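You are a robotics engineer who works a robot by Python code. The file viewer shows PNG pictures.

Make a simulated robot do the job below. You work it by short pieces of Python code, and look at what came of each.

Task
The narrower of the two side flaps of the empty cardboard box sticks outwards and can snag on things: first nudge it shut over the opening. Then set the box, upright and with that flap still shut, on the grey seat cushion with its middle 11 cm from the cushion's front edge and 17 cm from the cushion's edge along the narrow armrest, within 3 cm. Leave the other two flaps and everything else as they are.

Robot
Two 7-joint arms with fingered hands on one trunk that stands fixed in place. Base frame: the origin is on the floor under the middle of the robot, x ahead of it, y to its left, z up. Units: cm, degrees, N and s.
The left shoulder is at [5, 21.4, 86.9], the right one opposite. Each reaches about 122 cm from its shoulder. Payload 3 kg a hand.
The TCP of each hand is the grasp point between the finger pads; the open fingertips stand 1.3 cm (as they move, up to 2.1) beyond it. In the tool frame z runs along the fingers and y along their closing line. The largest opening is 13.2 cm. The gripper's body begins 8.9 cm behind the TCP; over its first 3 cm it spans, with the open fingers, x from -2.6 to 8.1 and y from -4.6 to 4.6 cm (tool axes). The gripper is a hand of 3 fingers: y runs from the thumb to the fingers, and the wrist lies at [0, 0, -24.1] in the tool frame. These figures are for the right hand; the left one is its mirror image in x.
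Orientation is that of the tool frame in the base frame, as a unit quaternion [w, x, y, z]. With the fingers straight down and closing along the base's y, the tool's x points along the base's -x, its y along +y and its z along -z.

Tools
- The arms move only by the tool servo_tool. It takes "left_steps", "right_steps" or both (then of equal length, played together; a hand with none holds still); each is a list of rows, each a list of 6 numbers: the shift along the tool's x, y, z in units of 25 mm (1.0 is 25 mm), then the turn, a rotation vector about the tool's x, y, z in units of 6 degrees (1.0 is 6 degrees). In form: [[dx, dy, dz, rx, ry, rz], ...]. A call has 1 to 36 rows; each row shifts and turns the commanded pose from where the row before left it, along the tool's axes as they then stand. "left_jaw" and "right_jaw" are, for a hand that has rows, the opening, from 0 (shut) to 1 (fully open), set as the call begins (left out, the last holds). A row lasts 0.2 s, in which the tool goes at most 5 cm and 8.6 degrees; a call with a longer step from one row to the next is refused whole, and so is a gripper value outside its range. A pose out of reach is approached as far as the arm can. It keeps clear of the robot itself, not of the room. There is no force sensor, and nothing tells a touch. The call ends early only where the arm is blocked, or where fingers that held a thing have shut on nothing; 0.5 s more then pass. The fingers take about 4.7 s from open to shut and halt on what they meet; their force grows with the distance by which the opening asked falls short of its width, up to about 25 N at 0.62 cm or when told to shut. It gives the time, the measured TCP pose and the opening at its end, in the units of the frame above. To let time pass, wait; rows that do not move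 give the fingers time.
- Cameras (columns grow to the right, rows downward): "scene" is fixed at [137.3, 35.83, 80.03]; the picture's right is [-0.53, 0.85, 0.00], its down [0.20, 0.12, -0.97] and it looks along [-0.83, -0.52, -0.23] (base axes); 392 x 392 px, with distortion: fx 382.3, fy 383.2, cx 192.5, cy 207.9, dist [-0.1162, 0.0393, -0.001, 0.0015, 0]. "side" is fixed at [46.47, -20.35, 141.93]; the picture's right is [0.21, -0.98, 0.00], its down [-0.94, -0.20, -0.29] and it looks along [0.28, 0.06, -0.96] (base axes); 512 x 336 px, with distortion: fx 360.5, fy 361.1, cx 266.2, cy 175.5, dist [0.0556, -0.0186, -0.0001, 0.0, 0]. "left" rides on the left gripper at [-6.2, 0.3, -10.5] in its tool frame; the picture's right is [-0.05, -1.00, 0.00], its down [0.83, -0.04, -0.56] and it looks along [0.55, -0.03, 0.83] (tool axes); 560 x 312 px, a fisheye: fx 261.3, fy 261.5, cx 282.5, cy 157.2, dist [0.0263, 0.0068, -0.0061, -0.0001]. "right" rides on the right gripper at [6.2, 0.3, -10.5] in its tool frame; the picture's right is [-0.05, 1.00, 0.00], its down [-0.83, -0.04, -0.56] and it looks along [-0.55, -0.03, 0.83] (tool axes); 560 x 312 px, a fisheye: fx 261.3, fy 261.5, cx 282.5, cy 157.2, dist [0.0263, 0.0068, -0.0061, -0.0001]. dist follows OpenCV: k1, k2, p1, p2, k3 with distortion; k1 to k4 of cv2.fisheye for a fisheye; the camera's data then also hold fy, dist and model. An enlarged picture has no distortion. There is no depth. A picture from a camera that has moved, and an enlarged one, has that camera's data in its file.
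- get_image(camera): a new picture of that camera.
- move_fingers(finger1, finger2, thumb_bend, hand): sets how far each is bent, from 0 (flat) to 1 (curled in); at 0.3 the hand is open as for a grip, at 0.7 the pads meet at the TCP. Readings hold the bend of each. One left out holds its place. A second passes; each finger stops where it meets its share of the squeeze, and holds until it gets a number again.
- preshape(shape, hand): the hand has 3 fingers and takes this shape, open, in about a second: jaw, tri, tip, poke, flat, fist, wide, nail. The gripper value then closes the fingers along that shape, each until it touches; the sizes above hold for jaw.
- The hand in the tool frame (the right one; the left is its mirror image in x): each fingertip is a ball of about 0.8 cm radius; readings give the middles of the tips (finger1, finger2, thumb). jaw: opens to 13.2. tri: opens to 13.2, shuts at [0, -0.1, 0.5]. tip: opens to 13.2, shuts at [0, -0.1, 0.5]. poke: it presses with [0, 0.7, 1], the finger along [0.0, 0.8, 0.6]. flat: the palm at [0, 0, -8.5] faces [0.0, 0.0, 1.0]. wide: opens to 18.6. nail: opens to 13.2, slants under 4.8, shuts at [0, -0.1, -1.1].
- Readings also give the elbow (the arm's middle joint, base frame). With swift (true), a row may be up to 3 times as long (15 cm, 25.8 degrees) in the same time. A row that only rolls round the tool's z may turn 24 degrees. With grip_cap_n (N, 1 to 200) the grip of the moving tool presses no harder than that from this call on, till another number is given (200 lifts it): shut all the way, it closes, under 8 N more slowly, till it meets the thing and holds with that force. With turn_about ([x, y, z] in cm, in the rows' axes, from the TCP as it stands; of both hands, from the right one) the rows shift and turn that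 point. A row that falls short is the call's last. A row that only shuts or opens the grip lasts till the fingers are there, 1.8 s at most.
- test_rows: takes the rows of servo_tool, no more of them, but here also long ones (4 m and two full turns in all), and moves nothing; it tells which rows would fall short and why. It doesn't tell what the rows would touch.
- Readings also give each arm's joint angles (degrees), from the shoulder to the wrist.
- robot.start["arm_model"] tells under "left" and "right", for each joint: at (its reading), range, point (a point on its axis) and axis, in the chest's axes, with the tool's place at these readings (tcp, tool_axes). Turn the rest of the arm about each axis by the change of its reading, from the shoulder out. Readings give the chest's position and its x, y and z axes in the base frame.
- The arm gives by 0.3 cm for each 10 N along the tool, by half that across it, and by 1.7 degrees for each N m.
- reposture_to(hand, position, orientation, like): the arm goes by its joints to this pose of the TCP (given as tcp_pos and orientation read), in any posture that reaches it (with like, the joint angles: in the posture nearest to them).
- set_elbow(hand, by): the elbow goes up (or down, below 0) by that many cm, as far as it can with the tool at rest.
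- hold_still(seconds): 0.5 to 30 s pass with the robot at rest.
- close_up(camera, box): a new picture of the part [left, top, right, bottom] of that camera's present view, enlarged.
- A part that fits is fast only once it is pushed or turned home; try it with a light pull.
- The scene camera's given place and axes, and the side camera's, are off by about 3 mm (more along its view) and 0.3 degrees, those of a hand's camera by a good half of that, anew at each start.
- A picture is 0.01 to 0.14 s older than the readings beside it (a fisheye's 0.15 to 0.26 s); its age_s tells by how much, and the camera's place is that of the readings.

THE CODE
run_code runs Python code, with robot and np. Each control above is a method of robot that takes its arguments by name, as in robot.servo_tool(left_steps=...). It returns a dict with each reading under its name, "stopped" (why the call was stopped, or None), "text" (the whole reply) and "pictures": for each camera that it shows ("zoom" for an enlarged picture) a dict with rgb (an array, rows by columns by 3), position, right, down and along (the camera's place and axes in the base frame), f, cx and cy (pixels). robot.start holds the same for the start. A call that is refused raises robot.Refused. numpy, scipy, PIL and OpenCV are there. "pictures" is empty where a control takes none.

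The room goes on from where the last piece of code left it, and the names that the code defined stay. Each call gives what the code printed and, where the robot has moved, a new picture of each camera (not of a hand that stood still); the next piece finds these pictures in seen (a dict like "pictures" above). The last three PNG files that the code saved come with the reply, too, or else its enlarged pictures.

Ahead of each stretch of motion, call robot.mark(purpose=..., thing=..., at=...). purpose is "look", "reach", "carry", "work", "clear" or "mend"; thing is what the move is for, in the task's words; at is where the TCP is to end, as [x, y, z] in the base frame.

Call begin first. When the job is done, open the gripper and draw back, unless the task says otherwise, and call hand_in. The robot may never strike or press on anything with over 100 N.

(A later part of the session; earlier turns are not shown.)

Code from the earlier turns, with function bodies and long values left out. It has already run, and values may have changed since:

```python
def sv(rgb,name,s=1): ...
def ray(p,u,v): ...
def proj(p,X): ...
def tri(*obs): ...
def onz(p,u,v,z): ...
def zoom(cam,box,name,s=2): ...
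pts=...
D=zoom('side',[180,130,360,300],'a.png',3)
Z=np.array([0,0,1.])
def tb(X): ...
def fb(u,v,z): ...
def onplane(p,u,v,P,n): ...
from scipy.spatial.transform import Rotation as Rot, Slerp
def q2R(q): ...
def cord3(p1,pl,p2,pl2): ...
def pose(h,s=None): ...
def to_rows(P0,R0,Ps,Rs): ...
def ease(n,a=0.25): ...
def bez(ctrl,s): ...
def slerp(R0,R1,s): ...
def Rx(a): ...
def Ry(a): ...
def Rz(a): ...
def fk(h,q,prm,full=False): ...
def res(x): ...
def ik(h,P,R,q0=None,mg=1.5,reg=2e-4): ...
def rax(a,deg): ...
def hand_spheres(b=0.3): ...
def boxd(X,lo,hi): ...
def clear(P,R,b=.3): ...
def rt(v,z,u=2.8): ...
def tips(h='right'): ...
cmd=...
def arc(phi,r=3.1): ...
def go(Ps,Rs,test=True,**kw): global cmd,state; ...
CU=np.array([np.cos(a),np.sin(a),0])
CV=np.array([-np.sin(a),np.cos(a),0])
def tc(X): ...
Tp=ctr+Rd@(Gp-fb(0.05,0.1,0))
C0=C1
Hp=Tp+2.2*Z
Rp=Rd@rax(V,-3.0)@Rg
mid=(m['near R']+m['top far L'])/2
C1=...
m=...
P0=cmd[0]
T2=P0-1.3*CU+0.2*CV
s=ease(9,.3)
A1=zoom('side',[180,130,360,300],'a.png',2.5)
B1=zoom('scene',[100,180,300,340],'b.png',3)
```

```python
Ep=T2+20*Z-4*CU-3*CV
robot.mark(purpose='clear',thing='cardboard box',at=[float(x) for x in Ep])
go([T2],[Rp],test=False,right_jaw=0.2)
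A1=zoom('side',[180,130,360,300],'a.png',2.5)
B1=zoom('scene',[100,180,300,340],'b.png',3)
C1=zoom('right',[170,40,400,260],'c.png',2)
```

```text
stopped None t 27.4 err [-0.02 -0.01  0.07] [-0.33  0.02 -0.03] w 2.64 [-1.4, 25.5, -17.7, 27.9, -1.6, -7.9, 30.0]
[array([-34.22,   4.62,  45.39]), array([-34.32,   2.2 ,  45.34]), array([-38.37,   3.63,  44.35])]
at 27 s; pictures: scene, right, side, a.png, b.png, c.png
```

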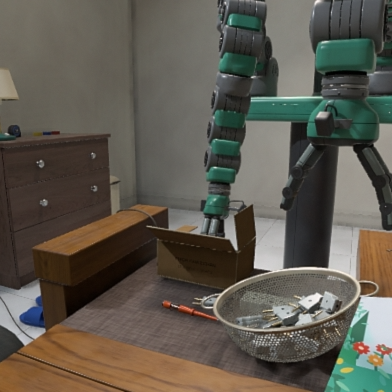

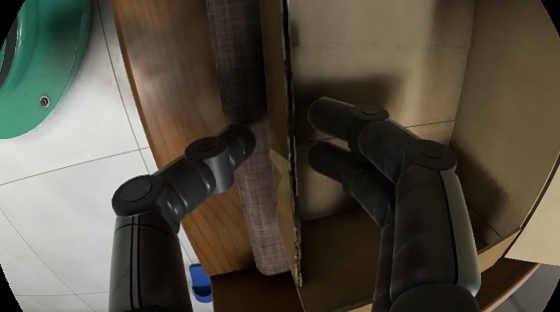

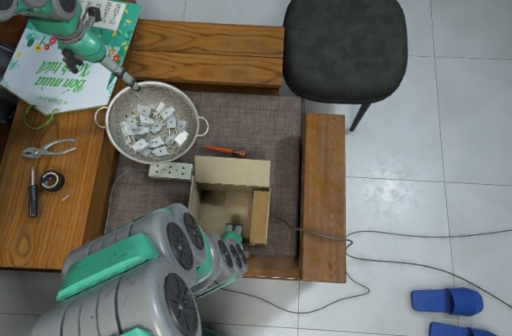

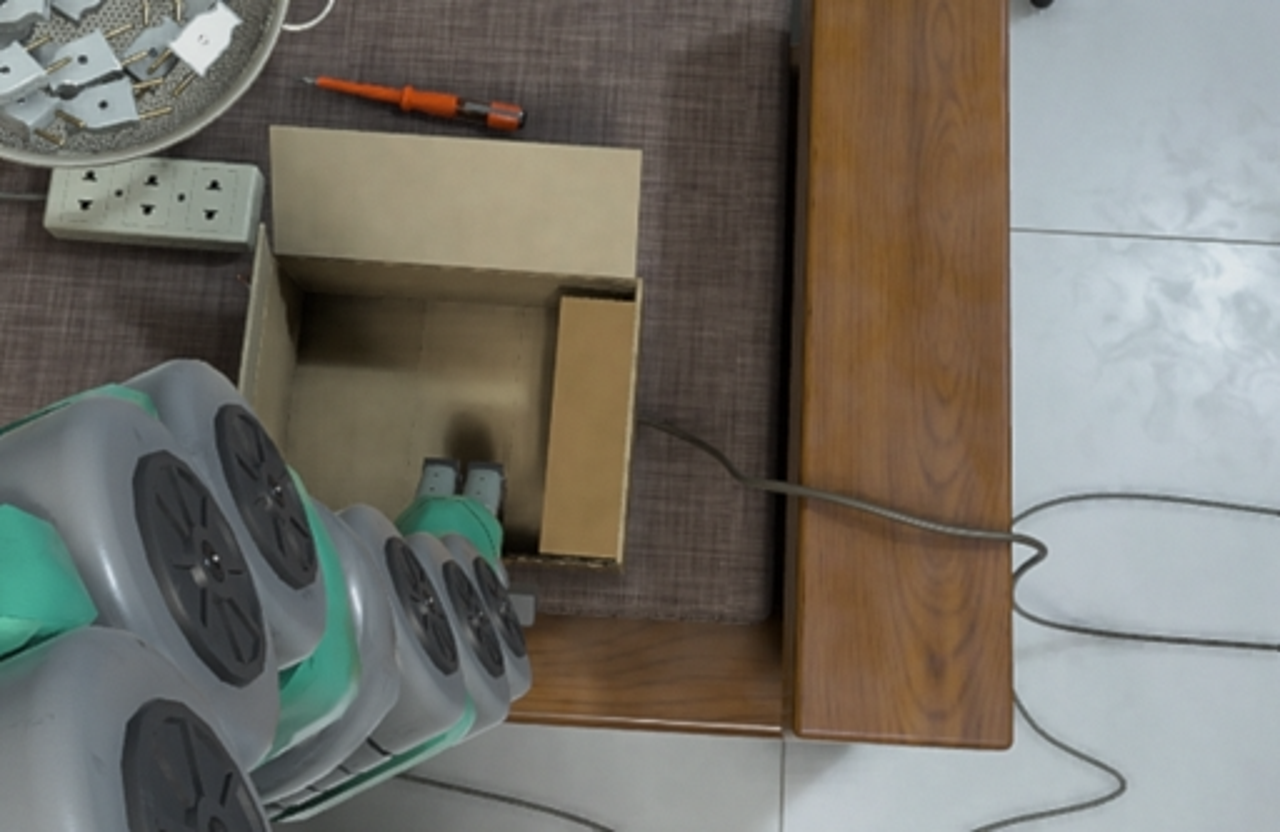

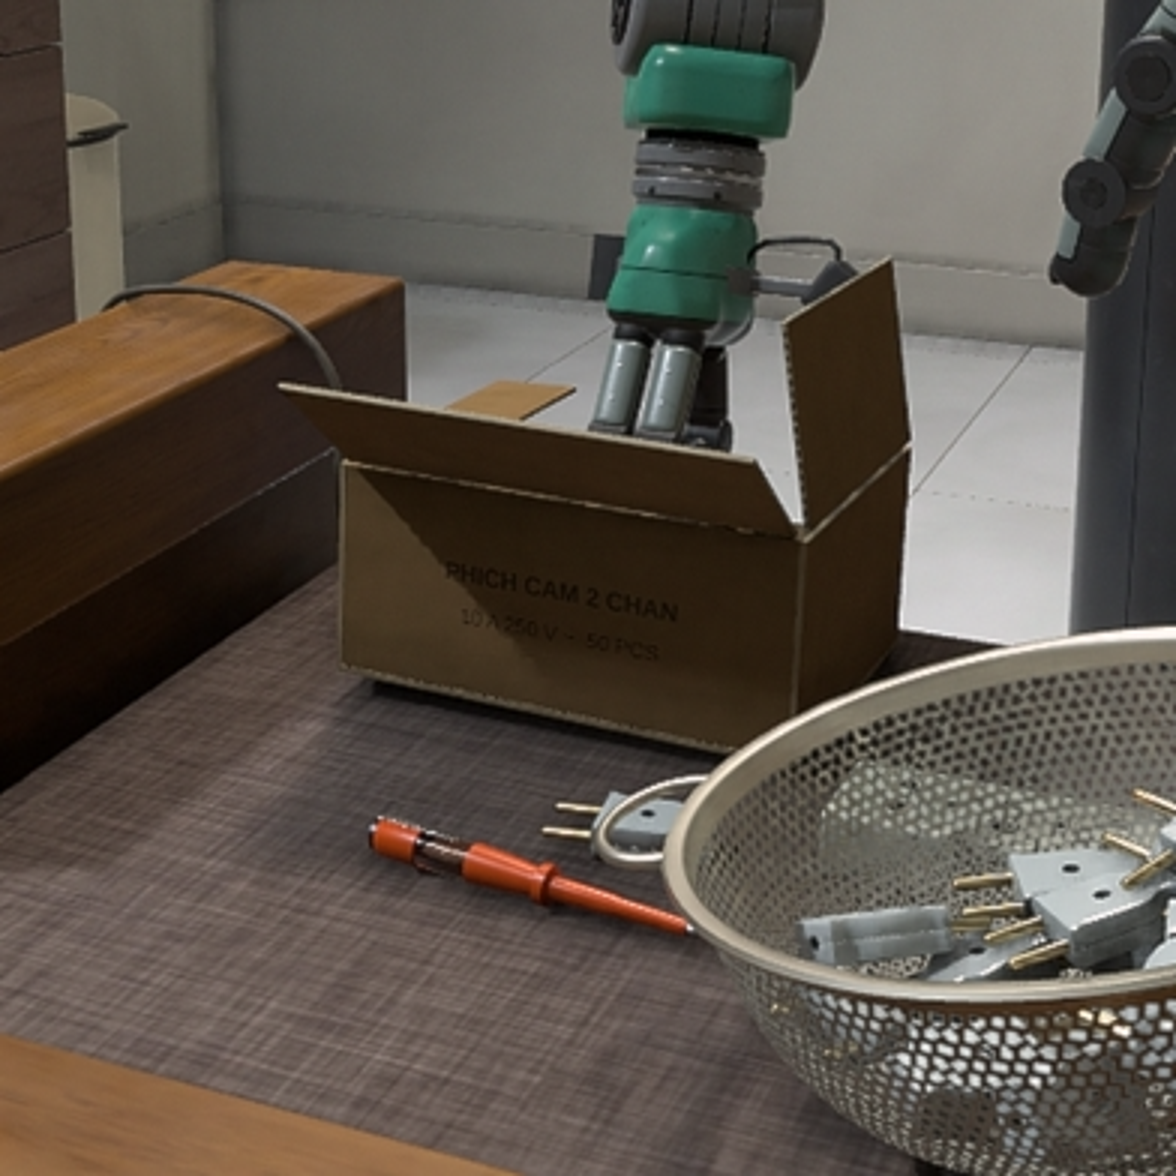

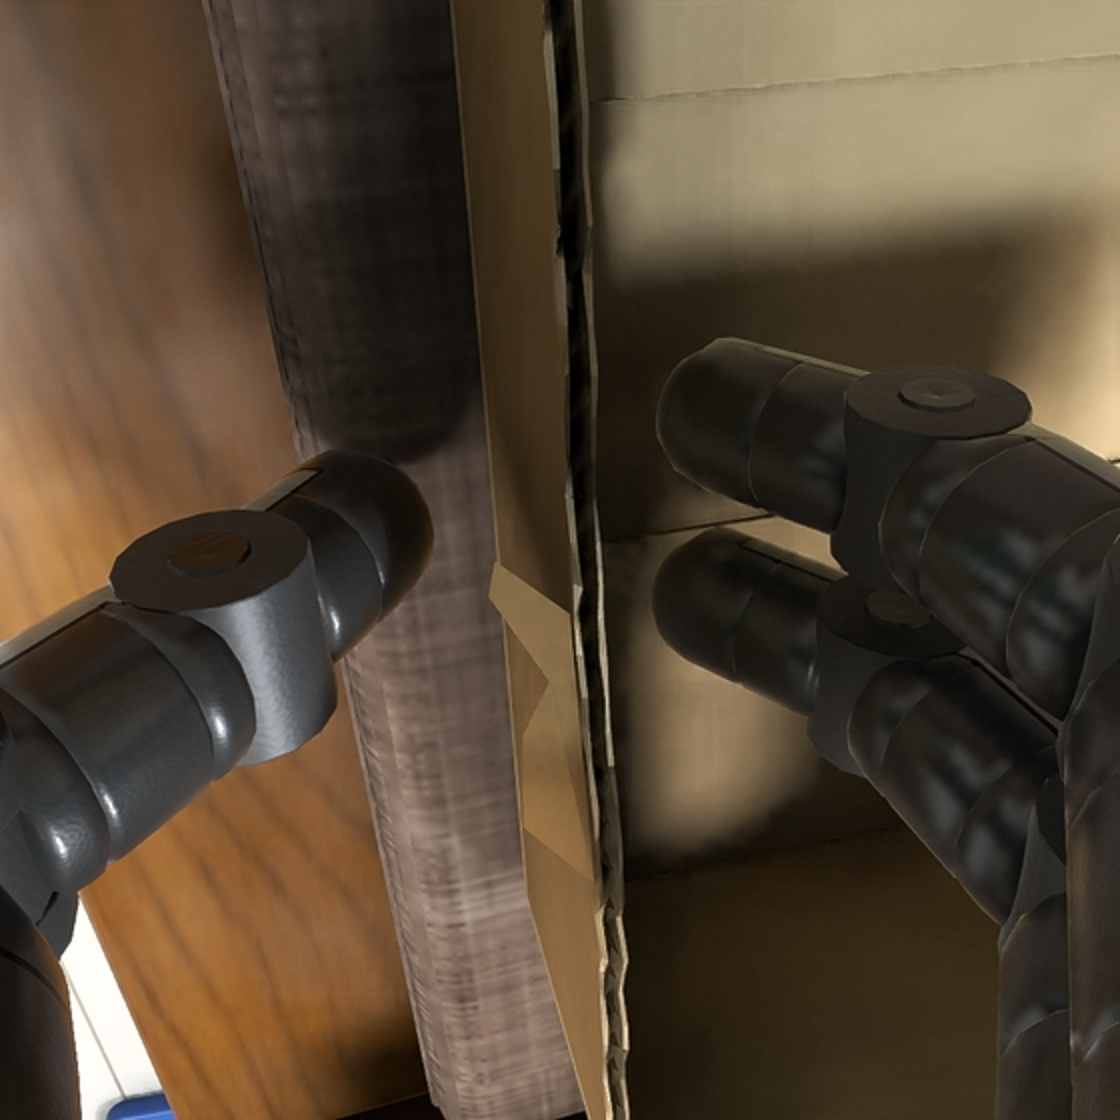

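```python
n=13;s=ease(n,.35)
go(bez([T2,T2+9*Z-0.6*CU,T2+15*Z-1.2*CU,Ep],s),[Rp]*n,right_jaw=0.8)
A1=zoom('side',[180,130,360,300],'a.png',2.5)
B1=zoom('scene',[100,180,300,340],'b.png',3)
C1=zoom('right',[200,0,460,200],'c.png',2)
```

```text
stopped None t 30.3 err [-0.08  0.01 -0.02] [-0.24  0.12 -0.09] w 10.44 [-9.0, 14.5, -6.1, 35.0, -17.9, -6.7, 28.1]
[array([-34.48,   1.57,  66.31]), array([-34.7 ,  -0.86,  66.15]), array([-46.34,   0.8 ,  63.26])]
at 30 s; pictures: scene, right, side, a.png, b.png, c.png
```

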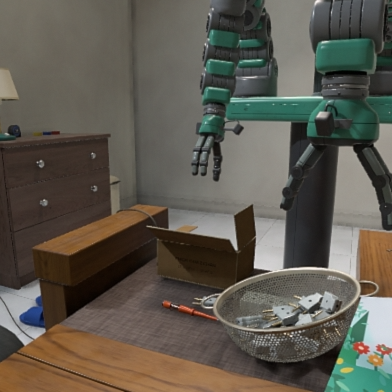

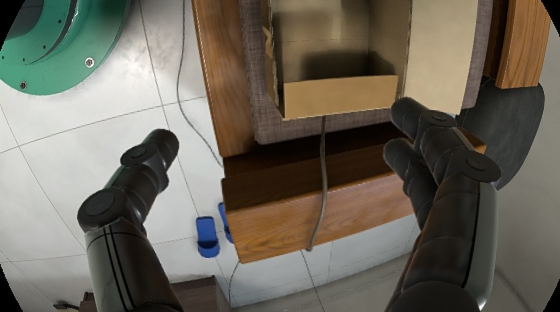

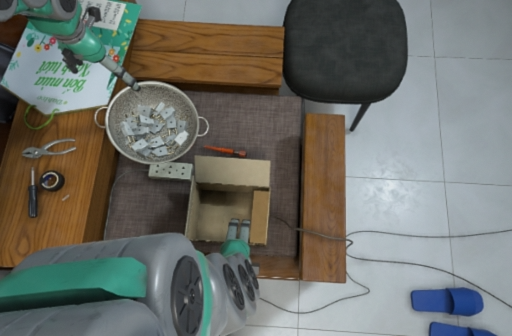

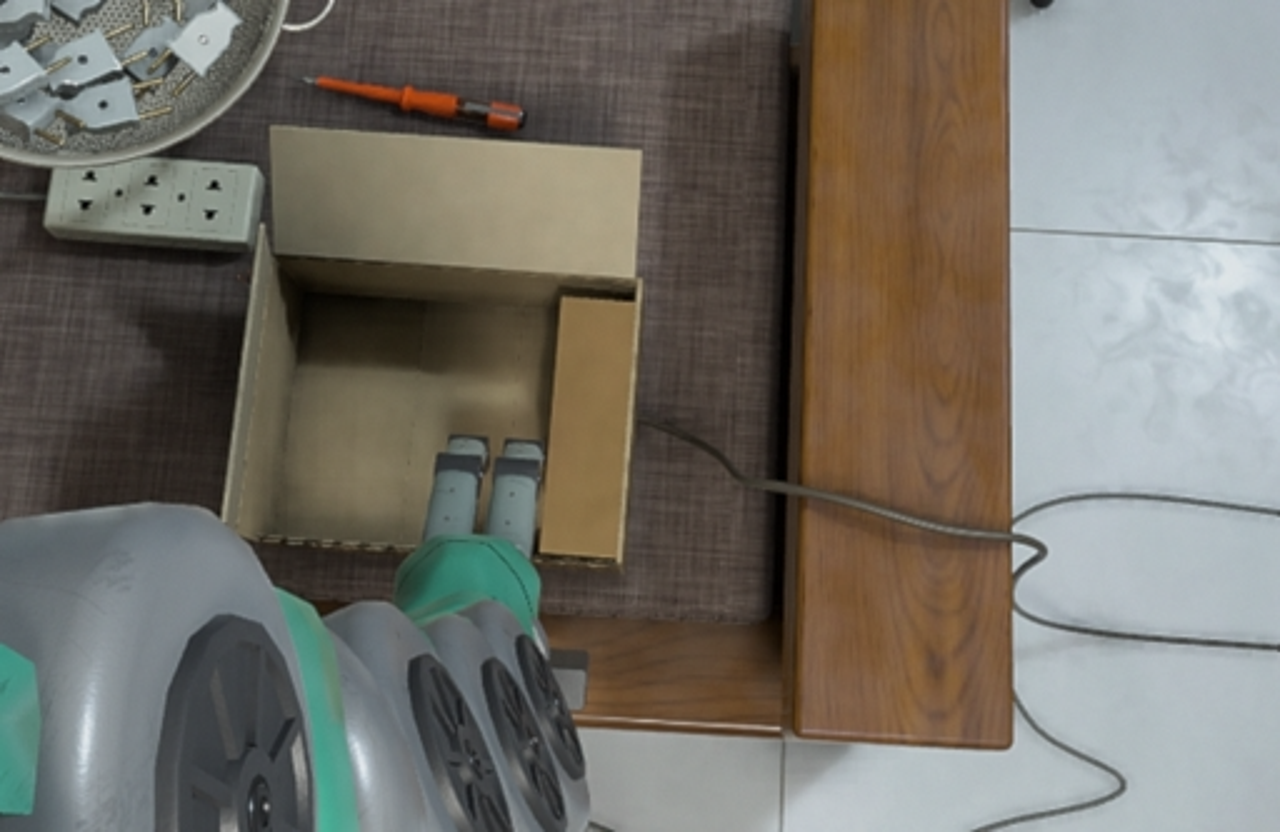

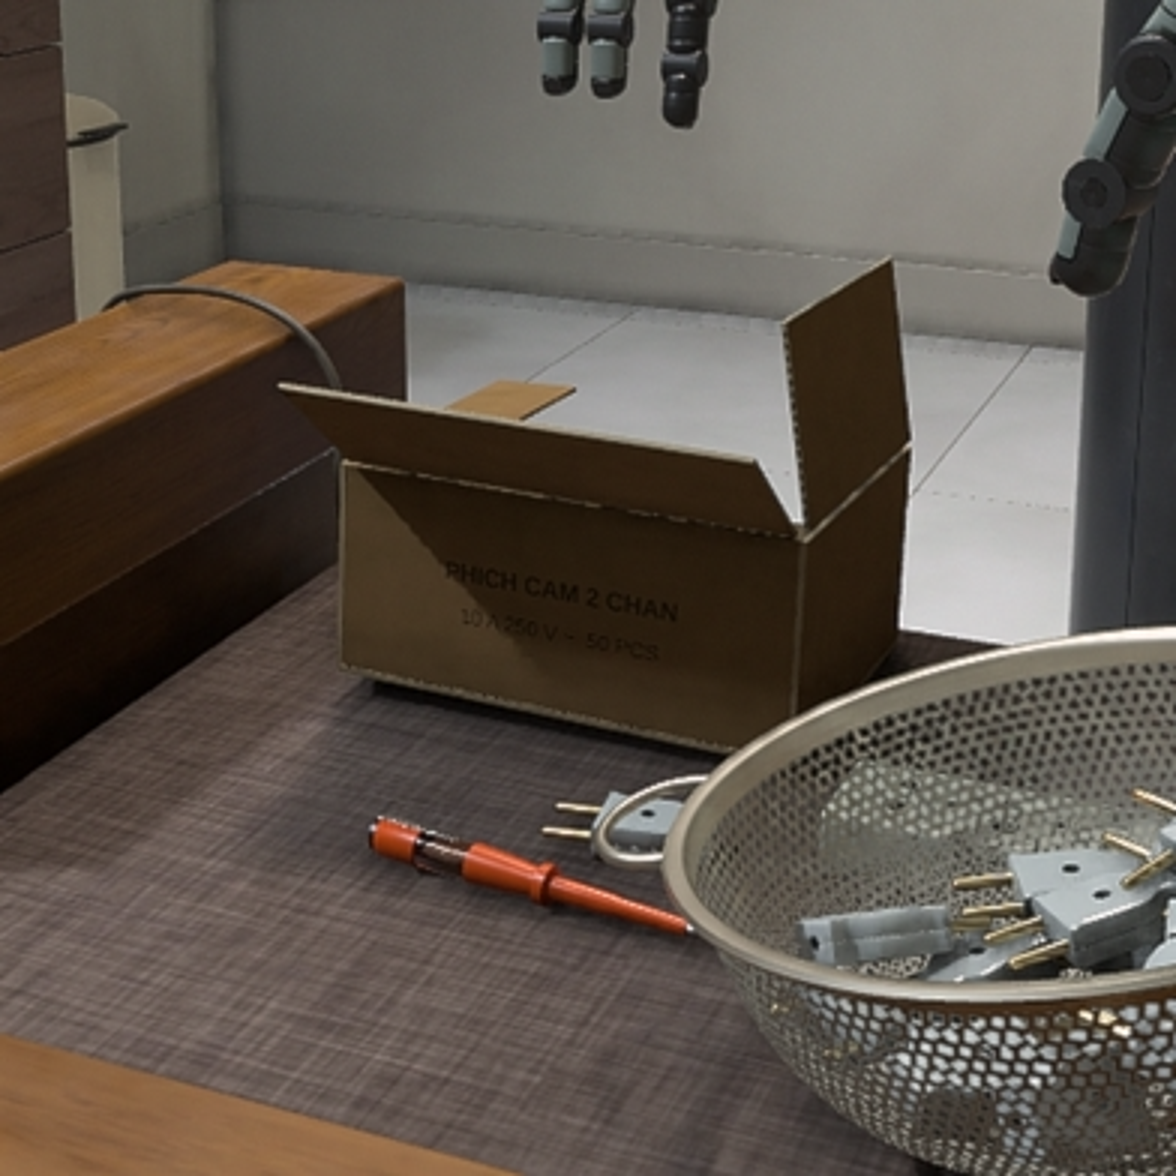

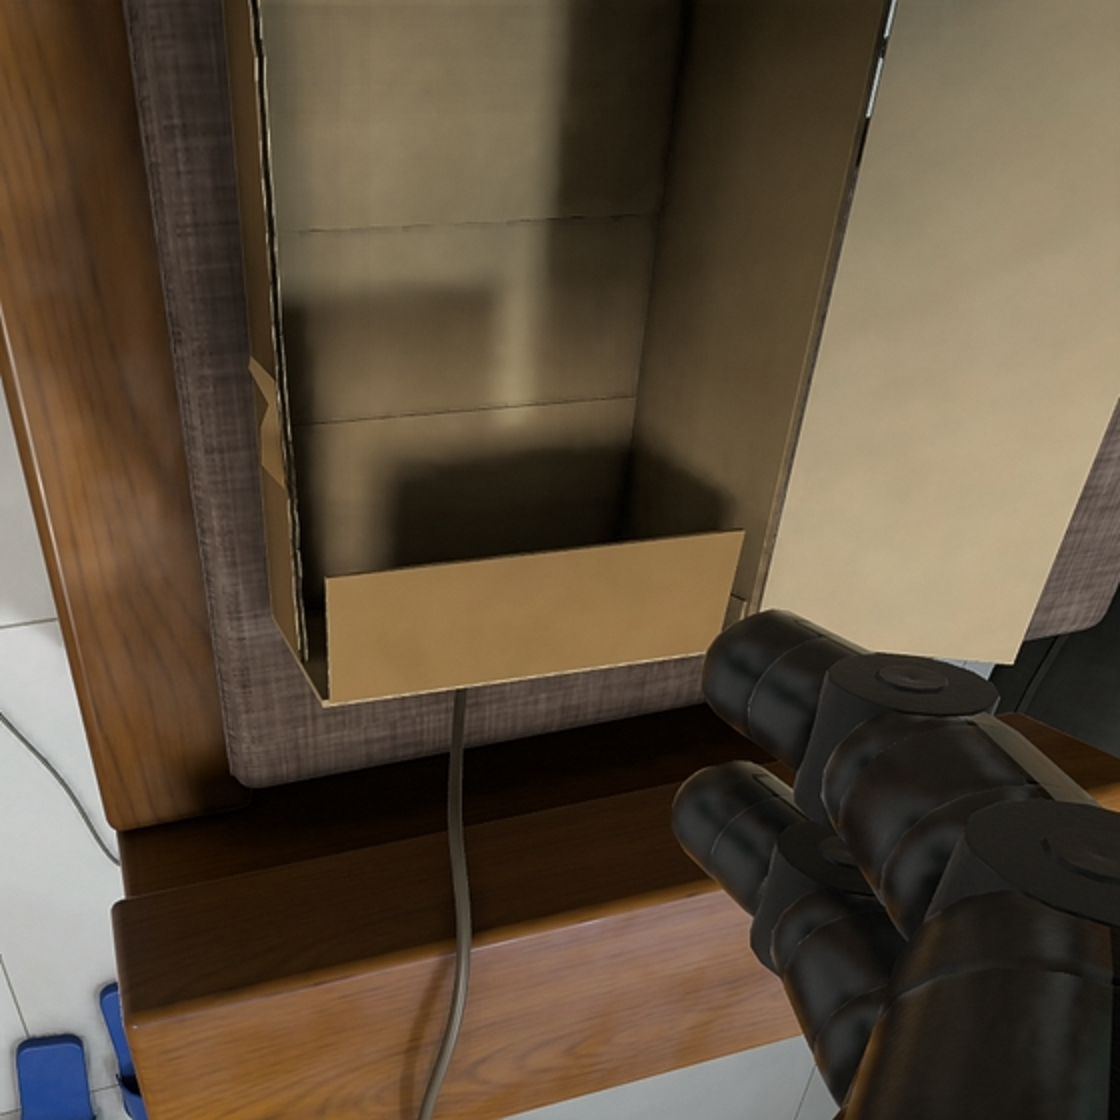

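```python
ob={'long flap tip R':[(A1,642,150),(B1,279,385)],'long flap tip L':[(A1,270,125),(B1,754,461)],'top far R':[(A1,642,280),(B1,342,461)],'narrow hinge near':[(A1,620,558),(B1,496,381)],'wide hinge far':[(A1,272,254),(B1,803,540)],'wide flap tip far':[(A1,263,224),(B1,784,322)],'wide flap tip near':[(A1,222,516),(B1,889,257)]}
X0=np.array([tb(tri(*pts[k])[0]) for k in ob]);X1=np.array([tc(tri(*ob[k])[0]) for k in ob])
Rf,_=Rot.align_vectors(X1-X1.mean(0),X0-X0.mean(0));T=lambda x:Rf.apply(np.array(x)-X0.mean(0))+X1.mean(0)
print('residuals',np.linalg.norm(T(X0)-X1,axis=1));print('middle',T([0,0,46.7]),'tilt',np.degrees(np.arccos(Rf.as_matrix()[2,2])))
tip=tc(tri((A1,540,552),(B1,575,387),(C1,326,577))[0]);print('narrow flap tip in box frame',Rf.inv().apply(tip-X1.mean(0))+X0.mean(0))
print('edges',[tc(onz(C1,u,v,41.5)) for u,v in [(124,5),(180,400),(229,760),(260,787),(440,753),(700,704)]])
```

```text
residuals [0.03 0.11 0.09 0.17 0.07 0.12 0.2 ]
middle [ 9.58 17.88 47.39] tilt 2.0758562019993243
narrow flap tip in box frame [-7.34 -5.99 51.62]
edges [array([-0.49, 25.72, 41.5 ]), array([-0.45, 15.47, 41.5 ]), array([-0.49,  0.95, 41.5 ]), array([ 0.75, -0.73, 41.5 ]), array([ 9.55, -0.76, 41.5 ]), array([23.63, -0.82, 41.5 ])]
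at 30 s; pictures: none, as the robot has not moved
```

Request:
hand_in()

```text
Handed in.
```

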